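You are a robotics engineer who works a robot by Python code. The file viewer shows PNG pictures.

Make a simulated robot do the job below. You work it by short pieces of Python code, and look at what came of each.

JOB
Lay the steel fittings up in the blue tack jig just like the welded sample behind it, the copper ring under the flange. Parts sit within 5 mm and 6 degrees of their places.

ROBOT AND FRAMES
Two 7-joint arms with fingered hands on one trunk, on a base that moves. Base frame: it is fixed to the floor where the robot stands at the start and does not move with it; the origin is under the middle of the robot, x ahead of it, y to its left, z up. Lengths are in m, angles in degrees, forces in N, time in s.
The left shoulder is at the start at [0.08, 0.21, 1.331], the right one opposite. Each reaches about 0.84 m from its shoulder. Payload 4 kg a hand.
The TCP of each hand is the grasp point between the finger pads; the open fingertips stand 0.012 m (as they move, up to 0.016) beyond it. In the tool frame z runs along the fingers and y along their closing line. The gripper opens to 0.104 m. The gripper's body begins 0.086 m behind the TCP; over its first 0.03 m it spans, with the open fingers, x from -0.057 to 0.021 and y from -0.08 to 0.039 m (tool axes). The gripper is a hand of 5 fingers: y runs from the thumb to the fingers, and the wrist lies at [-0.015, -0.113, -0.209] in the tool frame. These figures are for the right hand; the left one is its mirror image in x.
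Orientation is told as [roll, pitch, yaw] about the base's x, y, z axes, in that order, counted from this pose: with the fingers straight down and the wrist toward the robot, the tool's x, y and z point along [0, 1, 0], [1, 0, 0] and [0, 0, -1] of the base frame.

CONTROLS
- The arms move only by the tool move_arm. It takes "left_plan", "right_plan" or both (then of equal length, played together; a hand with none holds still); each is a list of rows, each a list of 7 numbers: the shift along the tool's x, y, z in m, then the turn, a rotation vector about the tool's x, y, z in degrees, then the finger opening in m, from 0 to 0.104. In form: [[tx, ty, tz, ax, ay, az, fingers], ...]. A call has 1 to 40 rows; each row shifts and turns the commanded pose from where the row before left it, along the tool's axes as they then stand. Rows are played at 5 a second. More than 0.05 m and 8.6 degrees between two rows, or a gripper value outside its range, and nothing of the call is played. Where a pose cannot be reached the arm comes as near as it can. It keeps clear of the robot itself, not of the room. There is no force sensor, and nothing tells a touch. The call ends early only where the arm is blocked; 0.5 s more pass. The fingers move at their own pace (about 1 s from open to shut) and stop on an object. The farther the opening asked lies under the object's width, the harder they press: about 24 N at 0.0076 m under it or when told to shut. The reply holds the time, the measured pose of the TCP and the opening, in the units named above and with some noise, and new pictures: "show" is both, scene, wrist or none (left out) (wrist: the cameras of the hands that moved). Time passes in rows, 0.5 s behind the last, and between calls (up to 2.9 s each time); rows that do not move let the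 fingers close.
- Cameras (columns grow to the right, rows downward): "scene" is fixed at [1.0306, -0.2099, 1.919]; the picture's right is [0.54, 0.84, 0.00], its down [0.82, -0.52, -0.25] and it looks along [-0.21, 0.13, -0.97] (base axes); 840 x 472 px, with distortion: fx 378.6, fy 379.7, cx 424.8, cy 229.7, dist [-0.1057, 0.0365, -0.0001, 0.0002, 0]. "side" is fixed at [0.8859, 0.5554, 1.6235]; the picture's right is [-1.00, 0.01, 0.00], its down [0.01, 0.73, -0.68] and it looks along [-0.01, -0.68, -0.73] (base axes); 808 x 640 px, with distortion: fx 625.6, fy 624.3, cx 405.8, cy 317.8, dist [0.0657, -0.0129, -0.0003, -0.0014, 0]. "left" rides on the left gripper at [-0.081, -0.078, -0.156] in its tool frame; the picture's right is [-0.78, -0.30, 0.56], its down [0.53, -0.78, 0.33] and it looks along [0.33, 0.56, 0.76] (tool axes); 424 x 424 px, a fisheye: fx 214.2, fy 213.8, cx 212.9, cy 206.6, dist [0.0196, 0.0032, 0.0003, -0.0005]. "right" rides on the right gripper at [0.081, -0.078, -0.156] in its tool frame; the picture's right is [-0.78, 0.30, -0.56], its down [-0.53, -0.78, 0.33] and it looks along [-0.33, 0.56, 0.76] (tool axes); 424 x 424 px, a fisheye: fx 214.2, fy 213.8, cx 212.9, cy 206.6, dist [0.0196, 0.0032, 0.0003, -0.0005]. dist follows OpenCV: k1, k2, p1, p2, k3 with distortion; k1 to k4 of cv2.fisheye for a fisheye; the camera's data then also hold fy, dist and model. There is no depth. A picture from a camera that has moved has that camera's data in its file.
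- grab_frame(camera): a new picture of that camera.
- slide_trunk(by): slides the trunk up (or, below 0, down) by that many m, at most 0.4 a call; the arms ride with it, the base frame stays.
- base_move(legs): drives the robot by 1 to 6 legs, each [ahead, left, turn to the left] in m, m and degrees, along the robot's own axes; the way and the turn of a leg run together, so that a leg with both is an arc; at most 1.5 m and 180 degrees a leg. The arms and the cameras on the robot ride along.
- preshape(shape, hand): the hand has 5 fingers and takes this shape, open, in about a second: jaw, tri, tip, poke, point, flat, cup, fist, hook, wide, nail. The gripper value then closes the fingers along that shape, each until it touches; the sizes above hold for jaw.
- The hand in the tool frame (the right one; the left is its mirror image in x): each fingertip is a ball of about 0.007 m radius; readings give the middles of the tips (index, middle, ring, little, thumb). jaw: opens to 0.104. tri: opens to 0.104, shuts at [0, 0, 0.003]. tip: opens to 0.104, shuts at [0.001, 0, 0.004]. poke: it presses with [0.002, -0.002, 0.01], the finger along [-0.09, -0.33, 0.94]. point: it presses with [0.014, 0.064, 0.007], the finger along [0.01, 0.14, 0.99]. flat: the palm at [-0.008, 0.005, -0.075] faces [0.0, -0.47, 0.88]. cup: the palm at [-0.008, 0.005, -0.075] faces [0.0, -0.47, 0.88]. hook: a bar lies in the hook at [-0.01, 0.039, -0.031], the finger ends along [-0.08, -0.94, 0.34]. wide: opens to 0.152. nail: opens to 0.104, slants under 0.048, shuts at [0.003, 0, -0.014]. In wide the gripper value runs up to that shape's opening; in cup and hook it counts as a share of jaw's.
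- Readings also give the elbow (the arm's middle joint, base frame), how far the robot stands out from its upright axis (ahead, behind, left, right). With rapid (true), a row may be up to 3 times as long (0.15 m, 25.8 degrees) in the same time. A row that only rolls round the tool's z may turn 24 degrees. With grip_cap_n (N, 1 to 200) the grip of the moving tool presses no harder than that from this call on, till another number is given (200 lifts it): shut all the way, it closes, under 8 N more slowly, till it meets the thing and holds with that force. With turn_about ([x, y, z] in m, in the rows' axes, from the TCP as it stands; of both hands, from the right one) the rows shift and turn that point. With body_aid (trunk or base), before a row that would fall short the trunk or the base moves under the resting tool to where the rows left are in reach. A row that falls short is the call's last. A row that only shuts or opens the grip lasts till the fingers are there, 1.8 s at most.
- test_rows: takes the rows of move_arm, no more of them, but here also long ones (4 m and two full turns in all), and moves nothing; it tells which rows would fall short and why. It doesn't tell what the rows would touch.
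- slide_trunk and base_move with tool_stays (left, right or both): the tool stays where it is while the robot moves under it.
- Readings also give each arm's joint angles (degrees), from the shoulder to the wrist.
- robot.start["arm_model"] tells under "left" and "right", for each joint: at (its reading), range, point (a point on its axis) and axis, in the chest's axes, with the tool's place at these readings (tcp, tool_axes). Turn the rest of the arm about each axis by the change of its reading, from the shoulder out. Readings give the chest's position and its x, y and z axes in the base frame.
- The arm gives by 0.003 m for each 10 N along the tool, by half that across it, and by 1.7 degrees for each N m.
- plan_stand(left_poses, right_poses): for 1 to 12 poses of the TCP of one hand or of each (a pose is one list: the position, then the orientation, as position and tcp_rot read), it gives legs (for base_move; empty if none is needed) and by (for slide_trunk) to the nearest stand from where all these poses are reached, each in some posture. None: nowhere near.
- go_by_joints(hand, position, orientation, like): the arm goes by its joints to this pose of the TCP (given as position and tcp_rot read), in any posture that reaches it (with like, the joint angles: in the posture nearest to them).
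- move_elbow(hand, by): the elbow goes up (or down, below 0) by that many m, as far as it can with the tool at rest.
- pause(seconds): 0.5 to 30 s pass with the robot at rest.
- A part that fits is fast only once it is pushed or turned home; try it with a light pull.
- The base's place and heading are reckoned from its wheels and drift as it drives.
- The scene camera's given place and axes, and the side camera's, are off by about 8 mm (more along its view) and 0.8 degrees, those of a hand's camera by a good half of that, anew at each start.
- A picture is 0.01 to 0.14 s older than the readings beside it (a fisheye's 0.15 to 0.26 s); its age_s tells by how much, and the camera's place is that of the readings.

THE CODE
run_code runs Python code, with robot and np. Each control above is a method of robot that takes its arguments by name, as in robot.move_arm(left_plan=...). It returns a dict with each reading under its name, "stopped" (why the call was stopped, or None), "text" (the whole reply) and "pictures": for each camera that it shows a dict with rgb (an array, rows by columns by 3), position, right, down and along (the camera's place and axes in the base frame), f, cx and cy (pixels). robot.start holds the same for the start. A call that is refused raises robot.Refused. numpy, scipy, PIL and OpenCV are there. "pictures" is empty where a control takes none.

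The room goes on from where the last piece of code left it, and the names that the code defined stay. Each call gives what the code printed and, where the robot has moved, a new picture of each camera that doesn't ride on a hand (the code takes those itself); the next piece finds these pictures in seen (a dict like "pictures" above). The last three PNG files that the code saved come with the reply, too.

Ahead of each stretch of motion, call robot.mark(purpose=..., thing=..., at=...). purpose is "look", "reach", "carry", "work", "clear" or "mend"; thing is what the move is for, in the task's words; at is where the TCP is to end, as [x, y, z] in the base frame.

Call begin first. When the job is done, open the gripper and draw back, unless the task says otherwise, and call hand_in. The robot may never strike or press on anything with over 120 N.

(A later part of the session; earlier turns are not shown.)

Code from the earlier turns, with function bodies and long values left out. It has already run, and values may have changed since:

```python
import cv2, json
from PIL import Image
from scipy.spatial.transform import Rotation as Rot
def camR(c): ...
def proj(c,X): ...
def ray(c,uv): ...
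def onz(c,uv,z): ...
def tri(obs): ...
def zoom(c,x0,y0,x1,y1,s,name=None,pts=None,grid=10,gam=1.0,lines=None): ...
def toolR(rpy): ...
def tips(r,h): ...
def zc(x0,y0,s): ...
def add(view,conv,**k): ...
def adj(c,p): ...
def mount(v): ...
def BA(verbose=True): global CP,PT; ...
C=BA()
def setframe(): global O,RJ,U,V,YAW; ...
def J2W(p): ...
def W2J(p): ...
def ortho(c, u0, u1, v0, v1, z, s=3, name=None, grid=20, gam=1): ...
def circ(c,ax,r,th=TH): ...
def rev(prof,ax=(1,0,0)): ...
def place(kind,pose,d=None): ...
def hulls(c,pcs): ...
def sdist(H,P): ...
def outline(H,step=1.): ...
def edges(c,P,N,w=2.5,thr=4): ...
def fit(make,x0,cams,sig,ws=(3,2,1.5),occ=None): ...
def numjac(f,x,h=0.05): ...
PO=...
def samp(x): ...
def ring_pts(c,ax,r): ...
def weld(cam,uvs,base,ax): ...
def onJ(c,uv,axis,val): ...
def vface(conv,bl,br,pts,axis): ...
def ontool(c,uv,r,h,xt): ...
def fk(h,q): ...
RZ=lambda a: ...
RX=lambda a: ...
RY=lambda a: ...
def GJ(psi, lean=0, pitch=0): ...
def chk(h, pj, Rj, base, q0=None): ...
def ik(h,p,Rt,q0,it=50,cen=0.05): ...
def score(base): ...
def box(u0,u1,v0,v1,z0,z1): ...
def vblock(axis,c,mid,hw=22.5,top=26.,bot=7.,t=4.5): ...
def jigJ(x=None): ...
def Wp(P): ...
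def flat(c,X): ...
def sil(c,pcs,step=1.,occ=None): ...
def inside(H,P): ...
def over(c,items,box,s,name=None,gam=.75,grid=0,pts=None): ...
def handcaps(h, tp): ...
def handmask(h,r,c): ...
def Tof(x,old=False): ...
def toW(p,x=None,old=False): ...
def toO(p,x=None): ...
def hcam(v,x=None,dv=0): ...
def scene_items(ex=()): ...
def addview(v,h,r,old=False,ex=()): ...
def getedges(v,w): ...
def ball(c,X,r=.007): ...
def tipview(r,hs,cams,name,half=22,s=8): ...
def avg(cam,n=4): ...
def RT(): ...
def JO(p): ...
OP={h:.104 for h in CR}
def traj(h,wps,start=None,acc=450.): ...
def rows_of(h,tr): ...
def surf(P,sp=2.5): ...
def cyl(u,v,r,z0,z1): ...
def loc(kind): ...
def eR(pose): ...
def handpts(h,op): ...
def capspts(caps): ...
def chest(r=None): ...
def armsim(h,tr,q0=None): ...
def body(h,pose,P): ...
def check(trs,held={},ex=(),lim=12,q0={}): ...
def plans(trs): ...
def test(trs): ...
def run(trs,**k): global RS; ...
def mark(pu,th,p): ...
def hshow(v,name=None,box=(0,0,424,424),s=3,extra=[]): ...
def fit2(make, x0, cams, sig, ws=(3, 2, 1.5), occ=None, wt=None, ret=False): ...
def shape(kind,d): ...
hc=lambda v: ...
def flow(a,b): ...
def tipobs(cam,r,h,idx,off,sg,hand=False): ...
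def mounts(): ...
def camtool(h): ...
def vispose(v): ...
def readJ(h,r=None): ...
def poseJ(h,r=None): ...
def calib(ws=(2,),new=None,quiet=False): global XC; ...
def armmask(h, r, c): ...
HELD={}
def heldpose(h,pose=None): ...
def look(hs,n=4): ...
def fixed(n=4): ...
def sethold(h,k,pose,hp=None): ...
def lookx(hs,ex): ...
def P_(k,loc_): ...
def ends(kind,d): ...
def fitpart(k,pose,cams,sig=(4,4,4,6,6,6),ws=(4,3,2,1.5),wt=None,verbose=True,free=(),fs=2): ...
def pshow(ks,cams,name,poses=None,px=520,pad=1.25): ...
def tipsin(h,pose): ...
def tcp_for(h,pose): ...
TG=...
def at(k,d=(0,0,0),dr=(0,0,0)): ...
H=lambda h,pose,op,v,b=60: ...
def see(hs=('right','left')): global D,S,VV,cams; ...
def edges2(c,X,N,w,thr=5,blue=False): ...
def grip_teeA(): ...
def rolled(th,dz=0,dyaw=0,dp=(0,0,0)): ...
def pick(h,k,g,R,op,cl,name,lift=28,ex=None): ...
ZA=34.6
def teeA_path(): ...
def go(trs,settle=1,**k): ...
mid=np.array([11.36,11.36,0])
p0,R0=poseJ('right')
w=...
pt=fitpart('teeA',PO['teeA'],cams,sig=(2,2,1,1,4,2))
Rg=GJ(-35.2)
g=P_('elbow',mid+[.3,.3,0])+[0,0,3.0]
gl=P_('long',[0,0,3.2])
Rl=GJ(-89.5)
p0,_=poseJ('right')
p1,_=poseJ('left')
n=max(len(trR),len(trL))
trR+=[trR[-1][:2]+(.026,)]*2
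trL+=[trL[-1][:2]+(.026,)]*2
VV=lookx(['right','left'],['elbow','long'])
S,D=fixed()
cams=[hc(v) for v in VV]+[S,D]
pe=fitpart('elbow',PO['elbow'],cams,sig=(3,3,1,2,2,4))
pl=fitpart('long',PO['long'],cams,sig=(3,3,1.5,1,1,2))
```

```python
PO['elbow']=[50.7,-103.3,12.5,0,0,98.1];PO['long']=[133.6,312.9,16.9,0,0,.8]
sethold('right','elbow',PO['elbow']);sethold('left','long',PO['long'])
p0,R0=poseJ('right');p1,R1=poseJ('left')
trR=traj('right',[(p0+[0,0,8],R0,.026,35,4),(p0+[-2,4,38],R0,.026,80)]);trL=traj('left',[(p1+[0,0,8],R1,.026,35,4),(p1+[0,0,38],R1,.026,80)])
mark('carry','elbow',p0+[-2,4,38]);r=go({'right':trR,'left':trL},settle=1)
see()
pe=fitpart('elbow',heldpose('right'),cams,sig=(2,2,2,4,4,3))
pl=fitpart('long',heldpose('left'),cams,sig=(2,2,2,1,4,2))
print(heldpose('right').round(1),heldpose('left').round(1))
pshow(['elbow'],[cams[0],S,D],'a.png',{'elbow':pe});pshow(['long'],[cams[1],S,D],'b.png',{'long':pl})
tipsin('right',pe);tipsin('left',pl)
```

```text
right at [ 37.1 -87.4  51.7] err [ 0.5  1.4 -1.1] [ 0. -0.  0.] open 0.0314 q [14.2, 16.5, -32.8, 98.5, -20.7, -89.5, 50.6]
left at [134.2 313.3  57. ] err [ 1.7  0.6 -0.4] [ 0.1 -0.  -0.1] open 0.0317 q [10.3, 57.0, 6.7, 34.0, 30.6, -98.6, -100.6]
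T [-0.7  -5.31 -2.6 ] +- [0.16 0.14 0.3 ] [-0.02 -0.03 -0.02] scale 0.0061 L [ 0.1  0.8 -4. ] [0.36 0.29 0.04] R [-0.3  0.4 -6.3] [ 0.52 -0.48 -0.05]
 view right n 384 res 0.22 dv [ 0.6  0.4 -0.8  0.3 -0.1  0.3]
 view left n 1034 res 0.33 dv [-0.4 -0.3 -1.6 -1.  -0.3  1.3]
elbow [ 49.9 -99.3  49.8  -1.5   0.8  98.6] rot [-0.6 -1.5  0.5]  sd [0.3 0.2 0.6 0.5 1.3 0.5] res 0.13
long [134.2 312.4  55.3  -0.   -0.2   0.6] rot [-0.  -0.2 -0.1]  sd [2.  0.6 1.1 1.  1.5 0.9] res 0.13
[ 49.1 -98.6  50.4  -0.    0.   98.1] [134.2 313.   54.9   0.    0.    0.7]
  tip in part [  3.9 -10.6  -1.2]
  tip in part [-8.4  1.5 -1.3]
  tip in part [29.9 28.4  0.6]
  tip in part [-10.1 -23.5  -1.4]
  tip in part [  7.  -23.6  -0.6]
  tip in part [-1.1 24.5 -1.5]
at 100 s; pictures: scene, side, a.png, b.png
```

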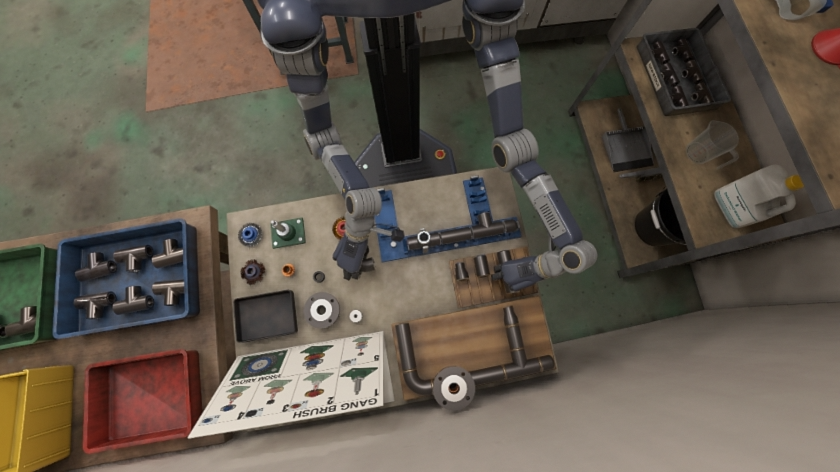

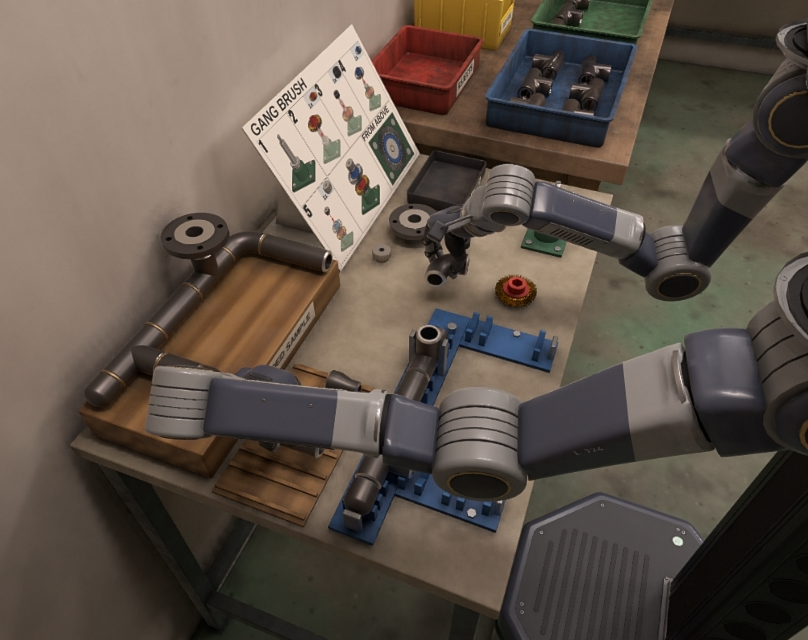

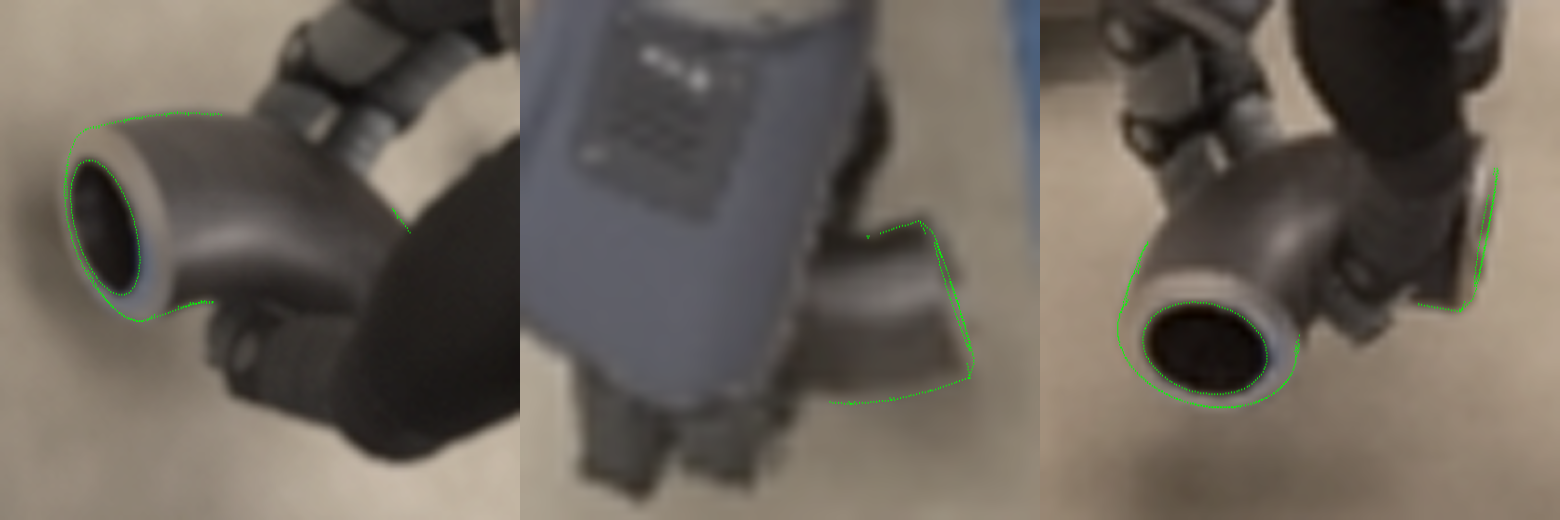

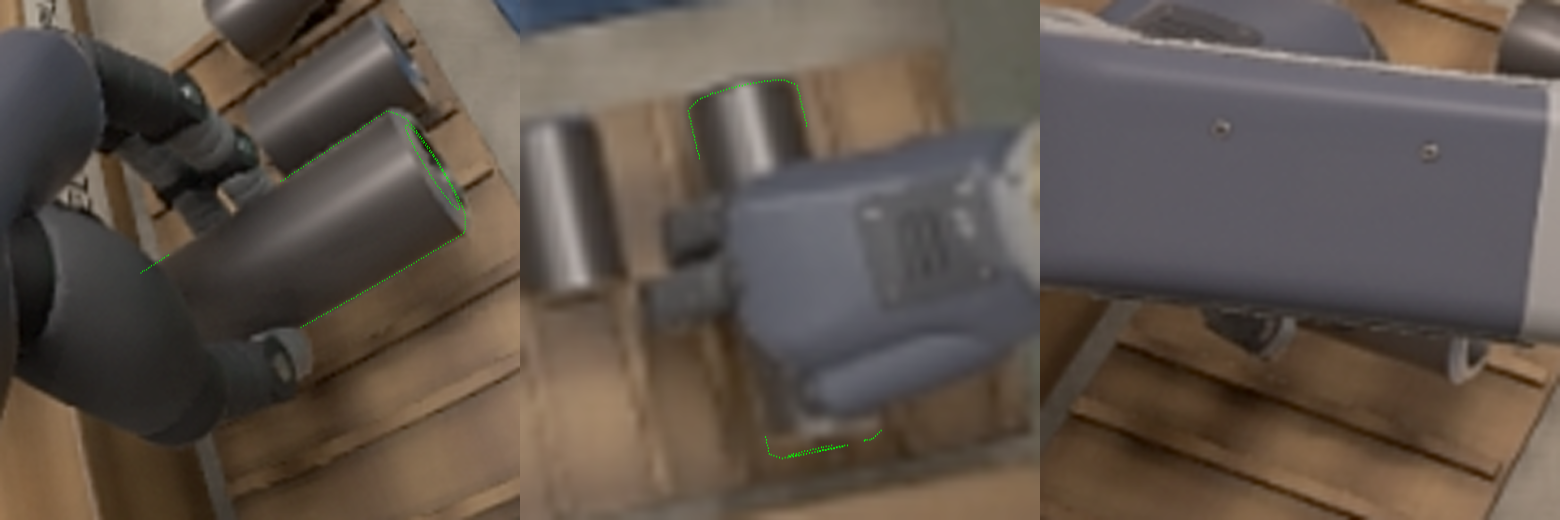

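```python
sethold('right','elbow',[49.7,-99.1,50,-1.2,.5,98.5])
TG['elbow']=[0.3,-0.2,ZA,0,0,90]
w=[H('right',at('elbow',(12,-28,28),(0,0,2)),.026,130,25),H('right',at('elbow',(0,-4,22)),.026,90,8),H('right',at('elbow',(0,-3.5,9)),.026,45)]
trR=traj('right',w);check({'right':trR},held=HELD);test({'right':trR})
mark('carry','elbow',w[-1][0]);r=go({'right':trR},settle=2)
see(['right'])
pe=fitpart('elbow',heldpose('right'),cams,sig=(2,2,2,3,3,3));print(heldpose('right').round(1))
pt=fitpart('teeA',PO['teeA'],cams,sig=(2,2,1,1,4,2))
pshow(['elbow','teeA'],[cams[0],S,D],'a.png',{'elbow':pe,'teeA':pt},pad=1.1)
hshow(VV[0],'b.png')
```

```text
right 7 rows; ik err 0.0 margin 10 q [ -22.   16.  -14.   96.  -32. -102.   69.] elbow [-316.  -87.  129.] {'held-teeA': (4.5, 7), 'held-jig': (4.9, 7)}
arm-arm (178, 'palm', 'cam', 7)
every row is in reach
right fingertips at the last pose, as now bent (base frame): [[0.808, -0.171, 0.87], [0.791, -0.178, 0.87], [0.767, -0.162, 0.939], [0.755, -0.165, 0.946], [0.781, -0.133, 0.872]]
right at [-10.1   7.9  47.8] err [ 0.4 -1.2  1.1] [-0.1  0.1  0.2] open 0.0314 q [-1.9, 19.8, -38.7, 95.6, -24.5, -105.5, 75.2]
T [-0.69 -5.34 -2.61] +- [0.15 0.14 0.3 ] [-0.02 -0.03 -0.03] scale 0.006 L [ 0.1  0.8 -4. ] [0.36 0.3  0.04] R [-0.3  0.5 -6.3] [ 0.53 -0.48 -0.04]
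 view right n 530 res 0.49 dv [-0.3  1.1  0.1  1.   0.2  0.1]
elbow [ 1.3 -5.  44.1  0.6  0.2 90. ] rot [-0.1  0.5 -0.2]  sd [0.3 0.5 0.8 0.7 1.2 0.4] res 0.2
[ 1.  -4.6 44.9  0.1  0.1 90.2]
teeA [  0.8  98.   36.2  90.5   0.9 -90. ] rot [ 0.9 -0.5 -0. ]  sd [0.1 0.4 0.4 0.4 0.2 0.2] res 0.32
at 102 s; pictures: scene, side, a.png, b.png
```

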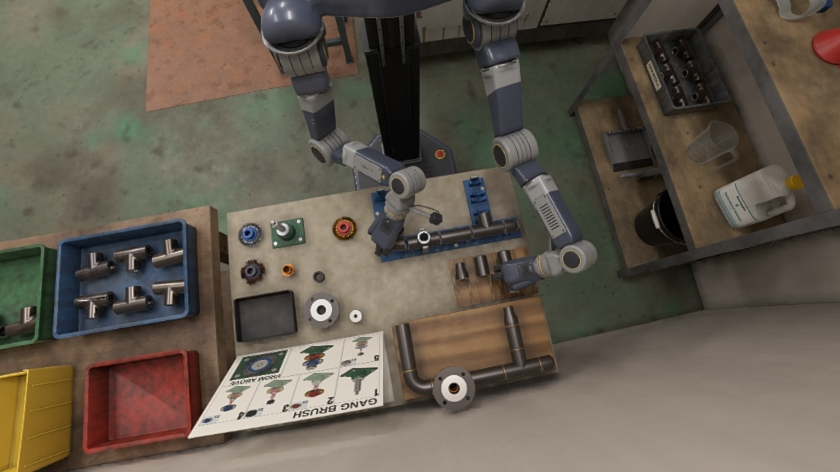

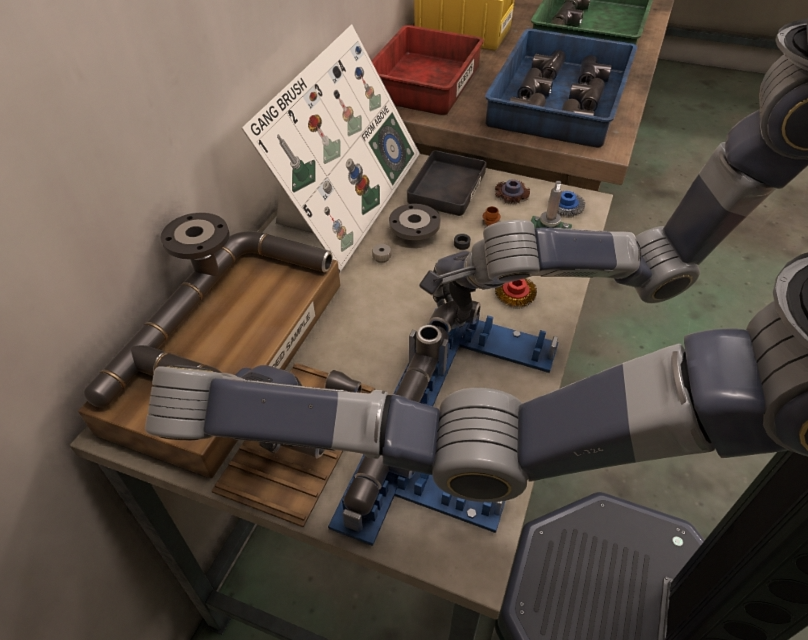

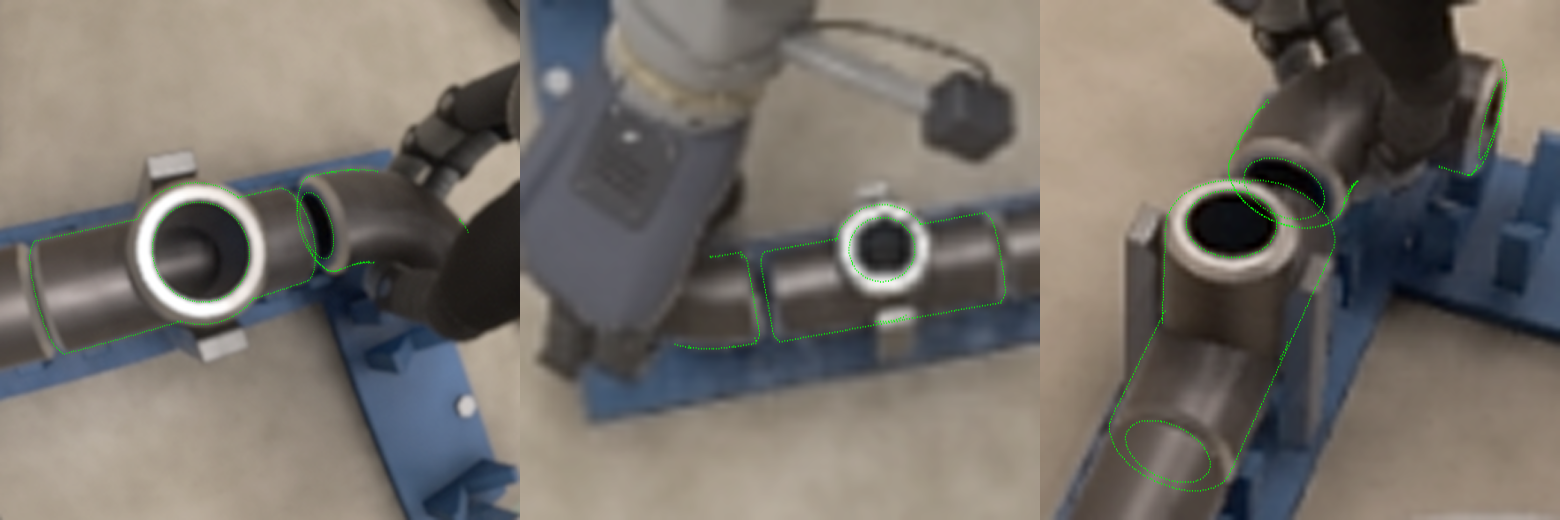

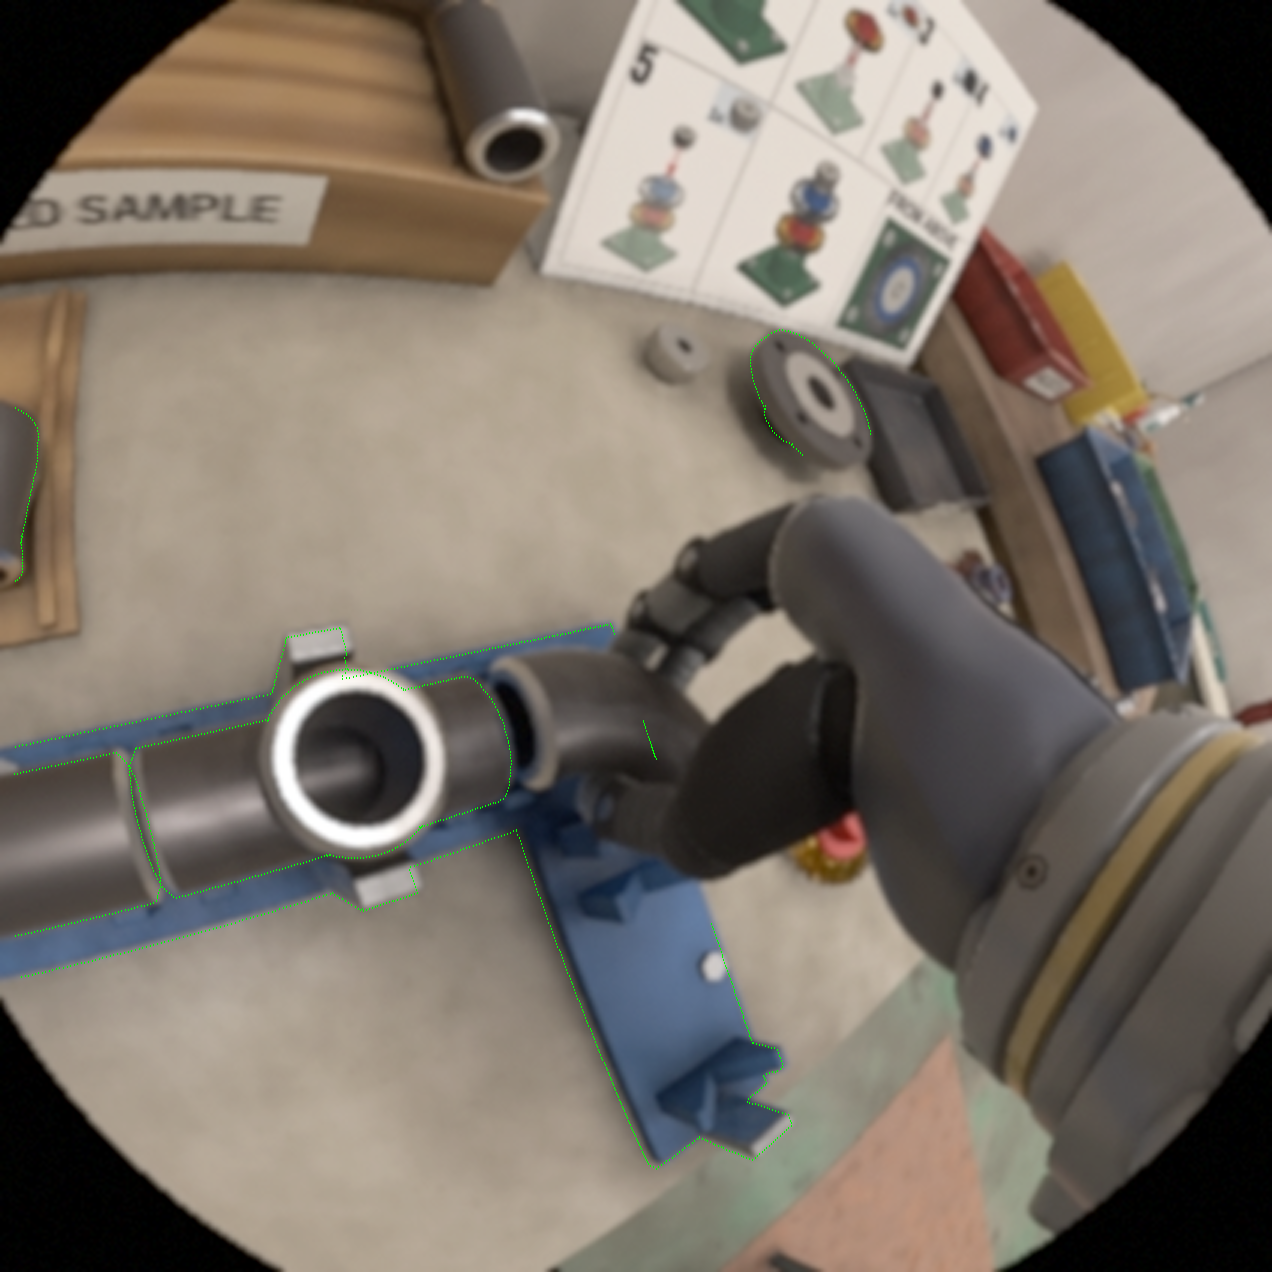

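```python
sethold('right','elbow',[1.2,-4.9,44.4,.4,.2,90.1])
w=[H('right',at('elbow',(0.1,-0.6,3.5)),.026,25,2),H('right',at('elbow',(0.1,0,-0.6)),.026,15)]
trR=traj('right',w);check({'right':trR},held=HELD)
mark('carry','elbow',w[-1][0]);r=go({'right':trR},settle=2)
see(['right'])
pe=fitpart('elbow',heldpose('right'),cams,sig=(2,2,2,3,3,3));print(heldpose('right').round(1))
pt=fitpart('teeA',PO['teeA'],cams,sig=(2,2,1,1,4,2))
pshow(['elbow','teeA'],[cams[0],S,D],'a.png',{'elbow':pe,'teeA':pt},pad=1.1)
tipsin('right',pe)
```

```text
right 3 rows; ik err 0.0 margin 10 q [ -15.   16.  -23.   95.  -30. -102.   72.] elbow [-313.  -97.  129.] {'held-jig': (0.3, 3), 'held-teeA': (1.0, 3), 'jig': (6.4, 'th1', 3)}
arm-arm (174, 'palm', 'cam', 3)
right at [-11.8  12.9  38.2] err [-1.1 -0.1  0.7] [-0.1 -0.  -0.3] open 0.0312 q [-2.4, 18.7, -38.9, 94.6, -25.2, -103.9, 77.0]
T [-0.71 -5.35 -2.58] +- [0.15 0.14 0.3 ] [-0.02 -0.03 -0.01] scale 0.006 L [ 0.1  0.8 -4. ] [0.36 0.29 0.05] R [-0.2  0.5 -6.3] [ 0.53 -0.46 -0.06]
 view right n 752 res 0.38 dv [-0.4  0.2 -0.5  0.   0.7 -1.1]
elbow [-0.5 -0.3 34.6  0.7 -4.  89.2] rot [ 4.   0.8 -0.4]  sd [0.3 0.7 0.9 0.8 1.2 0.5] res 0.26
[-0.8 -0.5 34.5 -0.1  0.  89.6]
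teeA [  0.3  98.   37.2  90.5  -0.2 -89.9] rot [-0.2 -0.5  0.1]  sd [0.1 0.3 0.3 0.4 0.2 0.2] res 0.25
  tip in part [  3.9 -10.3  -1. ]
  tip in part [-9.5  0.6 -0.2]
  tip in part [28.5 27.9 -0.9]
at 103 s; pictures: scene, side, a.png
```

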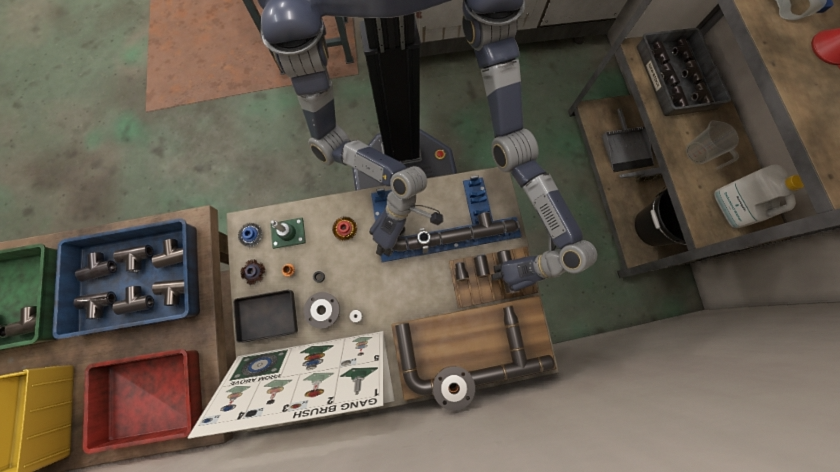

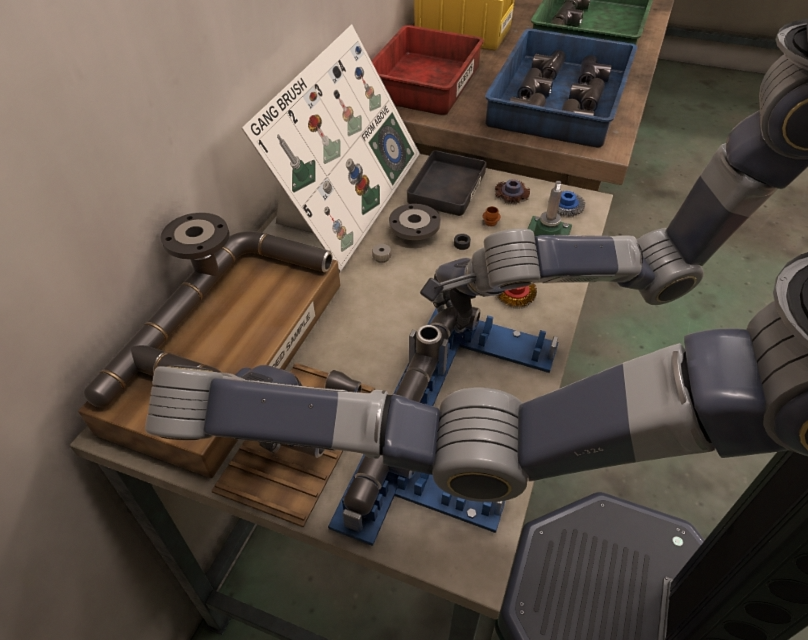

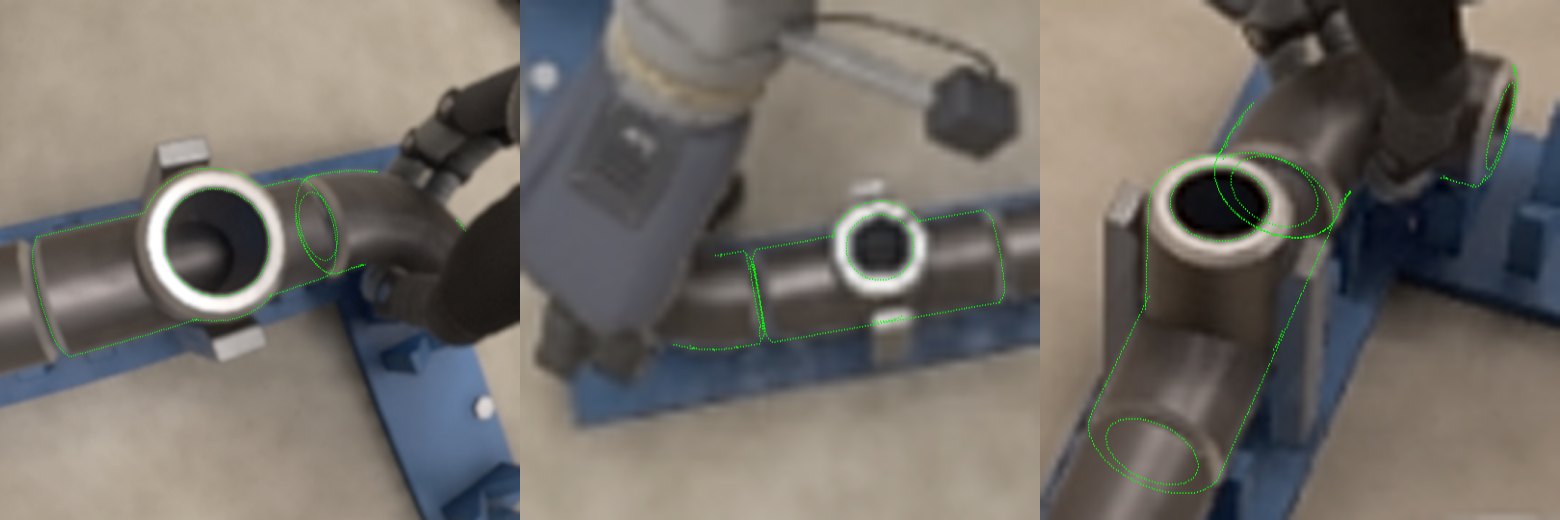

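```python
p0,R0=poseJ('right')
mark('clear','elbow',p0)
RS=robot.move_arm(right_plan=[[0,0,0,0,0,0,o] for o in(.036,.043,.048)]);OP['right']=.048
del HELD['right'];PO['elbow']=[0.1,-0.3,ZA,0,0,90]
VV=lookx(['right'],['elbow']);S,D=fixed();cams=[hc(v) for v in VV]+[S,D]
pe=fitpart('elbow',PO['elbow'],cams,sig=(2,2,2,2,2,3));tipsin('right',pe)
pshow(['elbow'],cams,'a.png',{'elbow':pe})
p0,R0=poseJ('right');p1,R1=poseJ('left')
gr=np.array([9.9,-299.7,24.])
for psi in(0,20):
    Rr=GJ(psi)
    trR=traj('right',[(p0+[0,0,42],R0,.048,110,22),(np.array([5,-130,110.]),GJ(-25+psi/2),.044,210),(gr+[0,12,62],Rr,.042,210,25),(gr+[0,0,28],Rr,.042,90)])
    wl=[H('left',[110,300,92,0,0,0],.026,120,30),H('left',[-105,205,98,0,0,0],.026,190,70),H('left',at('long',(-1,8,50)),.026,190,25),H('left',at('long',(-1,0,20)),.026,70)]
    trL=traj('left',wl)
    trR2=trR+[trR[-1]]*(len(trL)-len(trR))
    check({'right':trR2,'left':trL},held=HELD);test({'right':trR2,'left':trL})
```

```text
T [-0.7  -5.34 -2.58] +- [0.15 0.13 0.3 ] [-0.02 -0.02  0.  ] scale 0.006 L [ 0.   0.8 -4. ] [0.36 0.28 0.05] R [-0.1  0.5 -6.3] [ 0.52 -0.45 -0.07]
 view right n 761 res 0.28 dv [ 0.3 -0.1  0.3 -0.5  0.3 -0.4]
elbow [-0.6  0.6 35.8  0.4 -4.2 89.1] rot [ 4.2  0.3 -0.9]  sd [0.3 0.6 0.8 0.7 1.1 0.5] res 0.33
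  tip in part [ -2.4 -16.5  -3.7]
  tip in part [-14.4  -4.5  -2.2]
  tip in part [34.9 35.6 -4.2]
left 17 rows; ik err 0.0 margin 11 q [ 17.  45. -82.  94.  58. -64. -23.] elbow [-187.  394.  207.] {'held-elbow': (1.8, 16), 'held-jig': (4.8, 17)}
right 17 rows; ik err 0.0 margin 8 q [ 32.  18.   6.  94.  20. -82. -36.] elbow [-315. -145.  132.] {'jig': (6.3, 'th1', 0), 'elbow': (-1.1, 'ring2', 0)}
arm-arm (146, 'palm', 'fore', 17)
every row is in reach
left fingertips at the last pose, as now bent (base frame): [[0.677, -0.143, 0.88], [0.692, -0.15, 0.88], [0.719, -0.13, 0.95], [0.73, -0.133, 0.954], [0.703, -0.102, 0.881]]
right fingertips at the last pose, as now bent (base frame): [[0.725, -0.453, 0.875], [0.719, -0.469, 0.875], [0.678, -0.471, 0.935], [0.671, -0.48, 0.942], [0.664, -0.438, 0.876]]
left 17 rows; ik err 0.0 margin 11 q [ 17.  45. -82.  94.  58. -64. -23.] elbow [-187.  394.  207.] {'held-elbow': (1.8, 16), 'held-jig': (4.8, 17)}
right 17 rows; ik err 0.0 margin 8 q [ 46.  24.  -7.  86.  34. -88. -53.] elbow [-309. -183.  141.] {'jig': (6.3, 'th1', 0), 'elbow': (-1.1, 'ring2', 0)}
arm-arm (150, 'palm', 'cam', 3)
every row is in reach
left fingertips at the last pose, as now bent (base frame): [[0.677, -0.143, 0.88], [0.692, -0.15, 0.88], [0.719, -0.13, 0.95], [0.73, -0.133, 0.954], [0.703, -0.102, 0.881]]
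right fingertips at the last pose, as now bent (base frame): [[0.725, -0.442, 0.875], [0.724, -0.459, 0.875], [0.686, -0.475, 0.935], [0.683, -0.486, 0.942], [0.661, -0.448, 0.876]]
at 105 s; pictures: scene, side, a.png
```

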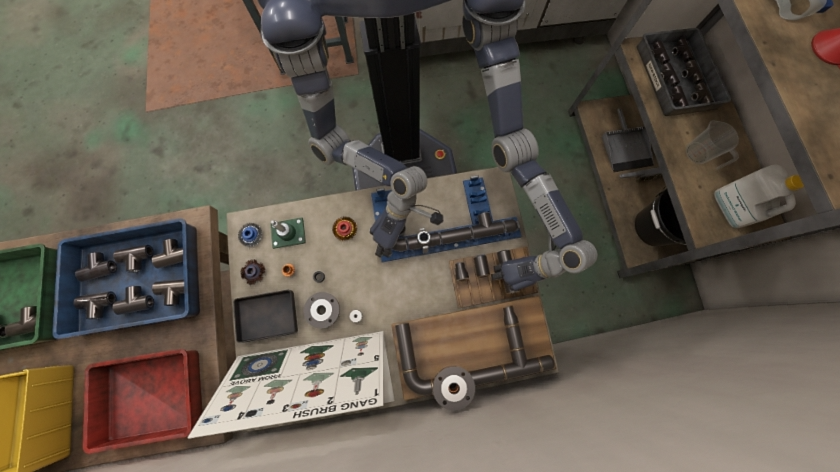

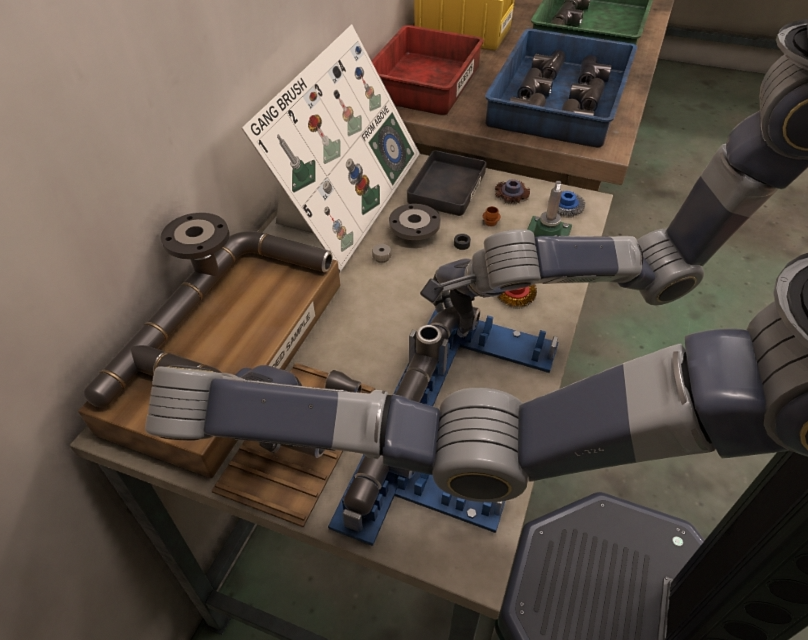

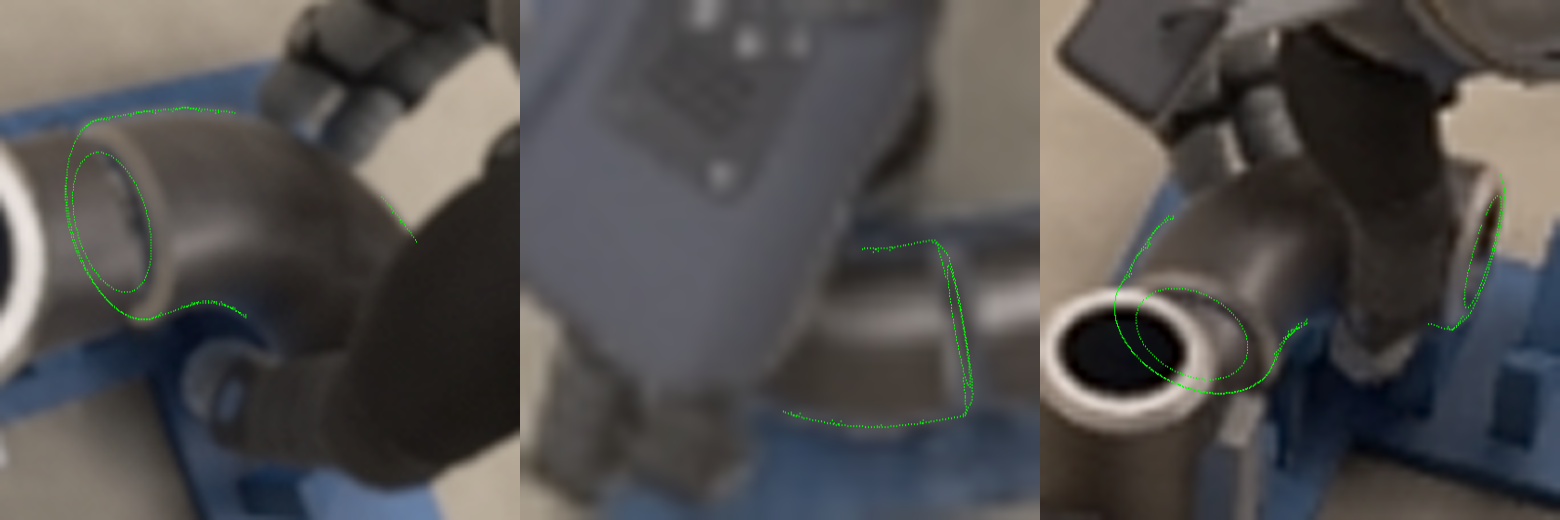

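```python
PO['elbow']=[0,0,ZA,0,0,90]
Rr=GJ(10)
trR=traj('right',[(p0+[0,0,42],R0,.048,110,22),(np.array([5,-130,110.]),GJ(-20),.044,210),(gr+[0,12,62],Rr,.042,210,25),(gr+[0,0,26],Rr,.042,90)])
wl=[H('left',[110,300,92,0,0,0],.026,120,30),H('left',[-105,205,98,0,0,0],.026,190,70),H('left',at('long',(-4,8,52)),.026,190,25),H('left',at('long',(-3.5,0,23)),.026,70)]
trL=traj('left',wl)
trR2=trR+[trR[-1]]*(len(trL)-len(trR))
check({'right':trR2,'left':trL},held=HELD,lim=30)
mark('carry','long pipe',wl[-1][0]);r=go({'right':trR2,'left':trL},settle=2)
see()
pl=fitpart('long',heldpose('left'),cams,sig=(3,2,2,1,3,2));print(heldpose('left').round(1))
pe=fitpart('elbow',PO['elbow'],cams,sig=(2,2,2,2,2,3))
pr=fitpart('ring',PO['ring'],cams,sig=(3,3,1,.5,.5,.5))
pshow(['long','elbow'],[cams[1],S,D],'a.png',{'long':pl,'elbow':pe},pad=1.15);pshow(['ring'],[cams[0],S,D],'b.png',{'ring':pr},pad=2.2)
hshow(VV[1],'c.png')
```

```text
left 17 rows; ik err 0.0 margin 11 q [ 17.  45. -82.  95.  58. -64. -22.] elbow [-186.  394.  208.] {'short': (27.6, 'idx1', 0), 'held-board': (18.5, 0), 'held-teeB': (22.0, 4), 'held-med': (24.7, 7), 'held-jig': (5.5, 17), 'held-elbow': (4.2, 17)}
right 17 rows; ik err 0.0 margin 8 q [ 39.  21.  -0.  90.  27. -85. -45.] elbow [-313. -163.  135.] {'jig': (6.3, 'th1', 0), 'teeA': (15.4, 'th1', 0), 'elbow': (-1.1, 'ring2', 0), 'table': (28.7, 'idx1', 0), 'ring': (17.8, 'th1', 13), 'tray': (29.7, 'mid1', 17)}
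arm-arm (153, 'palm', 'cam', 3)
right at [  11.7 -299.8   51.2] err [ 1.8 -0.1  1.2] [-0.   0.4 -0.1] open 0.0431 q [50.7, 21.9, -15.9, 89.2, 30.8, -82.7, -40.7]
left at [-116.7   -3.2   61.3] err [-1.6 -3.   1.2] [0.1 0.1 0.3] open 0.0311 q [-19.1, 19.6, -20.5, 94.7, 34.1, -86.9, -43.9]
T [-0.71 -5.35 -2.58] +- [0.14 0.13 0.3 ] [-0.01 -0.02  0.  ] scale 0.0061 L [ 0.   0.8 -4. ] [0.37 0.28 0.05] R [-0.2  0.5 -6.3] [ 0.52 -0.45 -0.06]
 view right n 241 res 0.32 dv [-0.2  0.8  0.6  0.3 -0.3  0.3]
 view left n 409 res 0.22 dv [-0.3  0.6 -0.9  0.4 -0.2 -0.6]
long [-116.    -0.9   59.7    0.     0.9    0.3] rot [-0.1  0.9  0.1]  sd [0.2 0.4 0.6 1.  0.5 0.3] res 0.14
[-114.7   -1.8   59.     0.1    0.     0.3]
elbow [-0.2  0.5 35.4 -0.1 -0.2 90.4] rot [ 0.2 -0.1  0.4]  sd [0.3 0.4 0.6 1.1 1.  0.6] res 0.21
ring [  10.8 -301.2   10.2   -0.1   -0.    -0.4] rot [-0.1 -0.   0. ]  sd [0.2 0.2 0.5 0.5 0.5 0.5] res 0.22
at 109 s; pictures: scene, side, a.png, b.png, c.png
```

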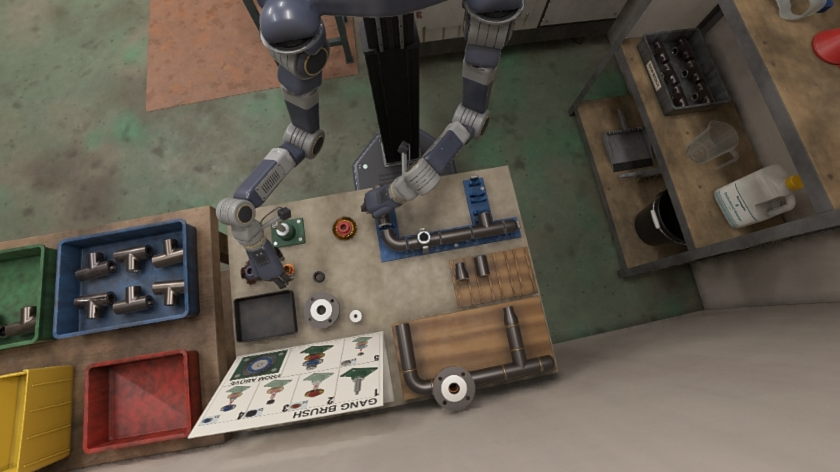

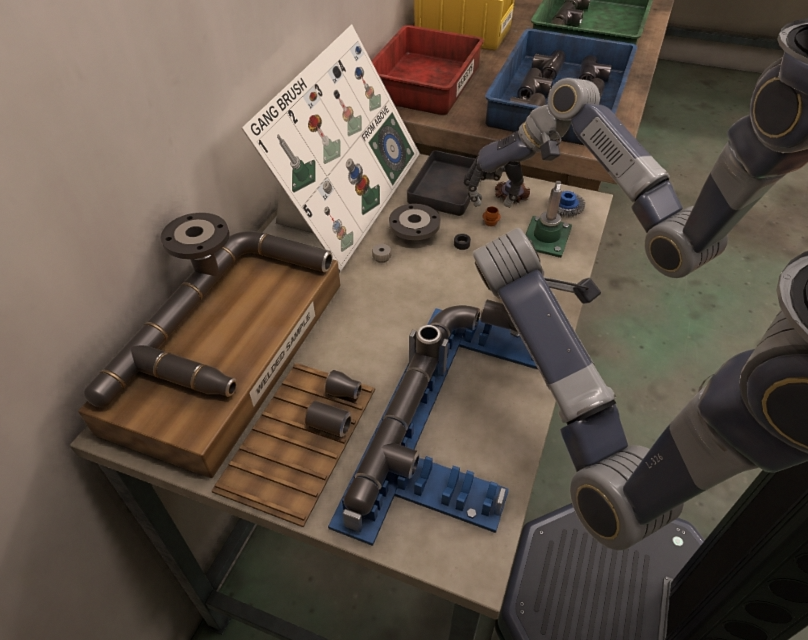

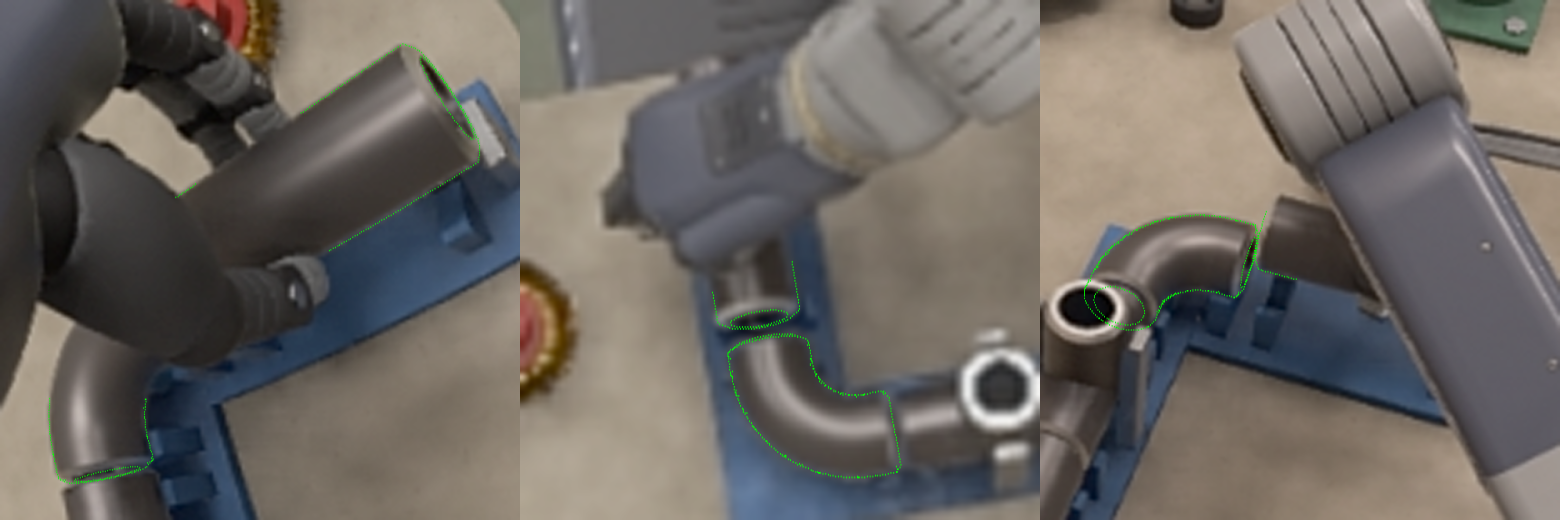

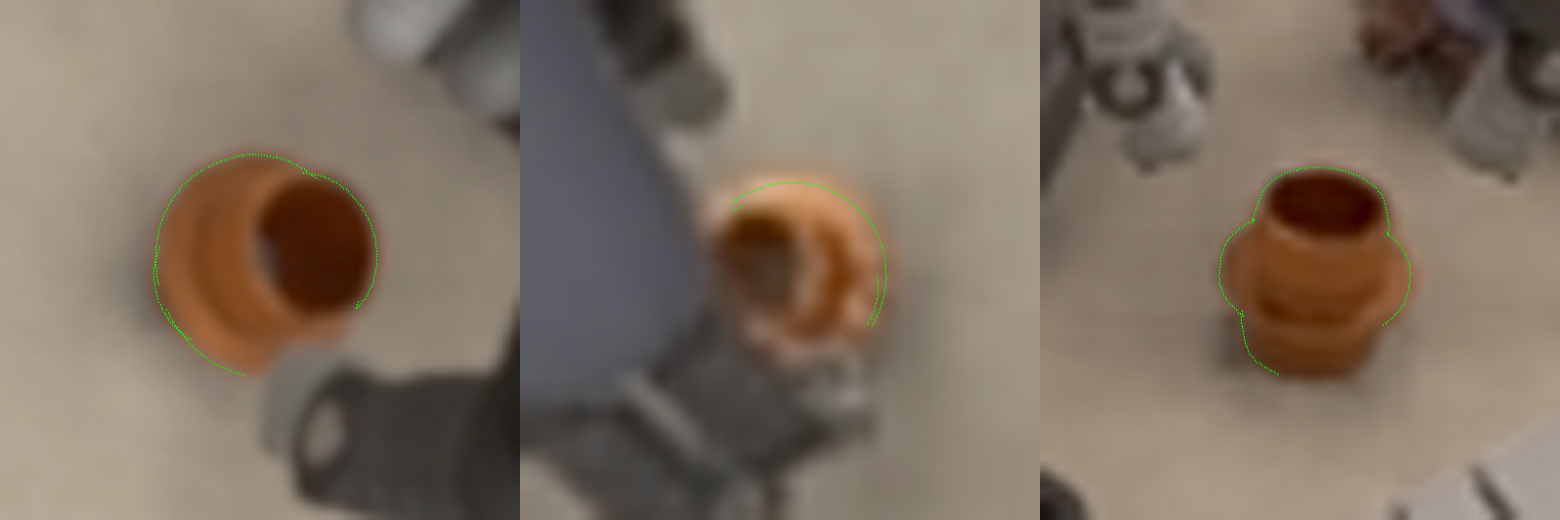

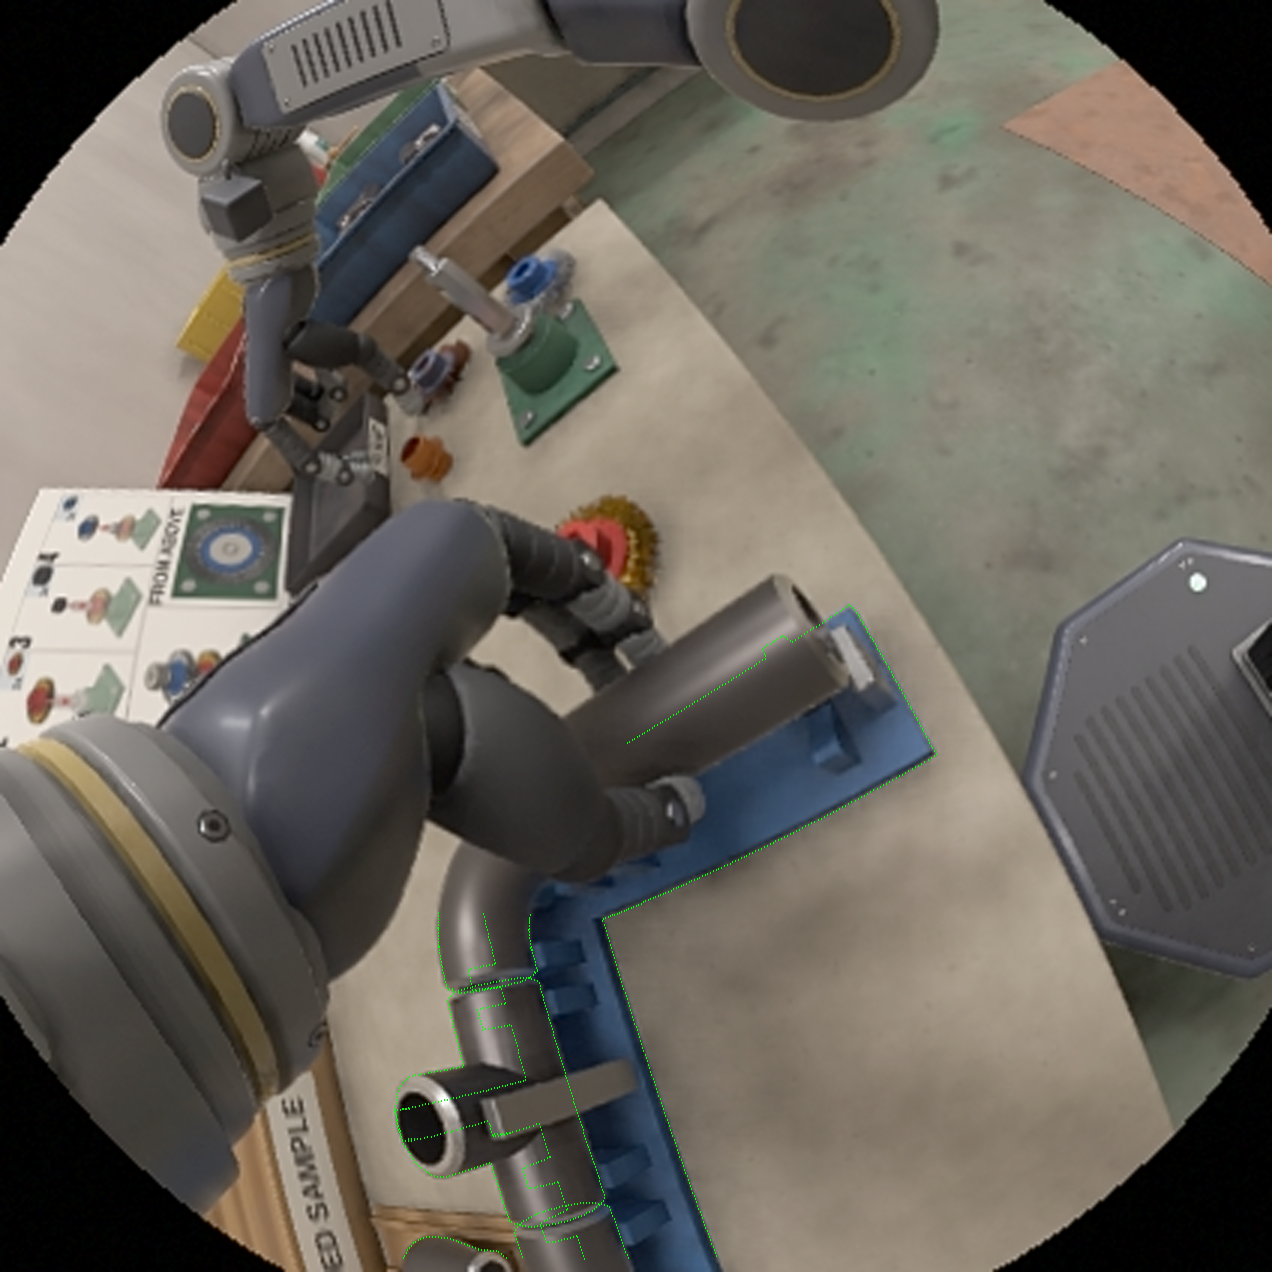

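```python
ims=[]
for c,hf in((cams[0],30),(D,17),(cams[1],14),(C['S'],14)):
    p=proj(c,J2W(np.array([pr[:3]])/1000))[0];x,y=p.round().astype(int)
    im=c['rgb'][y-hf:y+hf,x-hf:x+hf].astype(np.float32);im=np.clip((im-im.min())/(im.max()-im.min()),0,1)**.8*255
    ims.append(cv2.resize(im.astype(np.uint8),(480,480),interpolation=cv2.INTER_LANCZOS4))
Image.fromarray(np.hstack(ims)).save('a.png')
print(RS['right_fingertips'])
```

```text
[[0.0089, 0.028, 0.0041], [-0.0079, 0.028, 0.0042], [-0.0254, -0.007, -0.0552], [-0.0374, -0.0087, -0.0618], [0.0, -0.029, 0.0029]]
at 109 s; pictures: a.png
```

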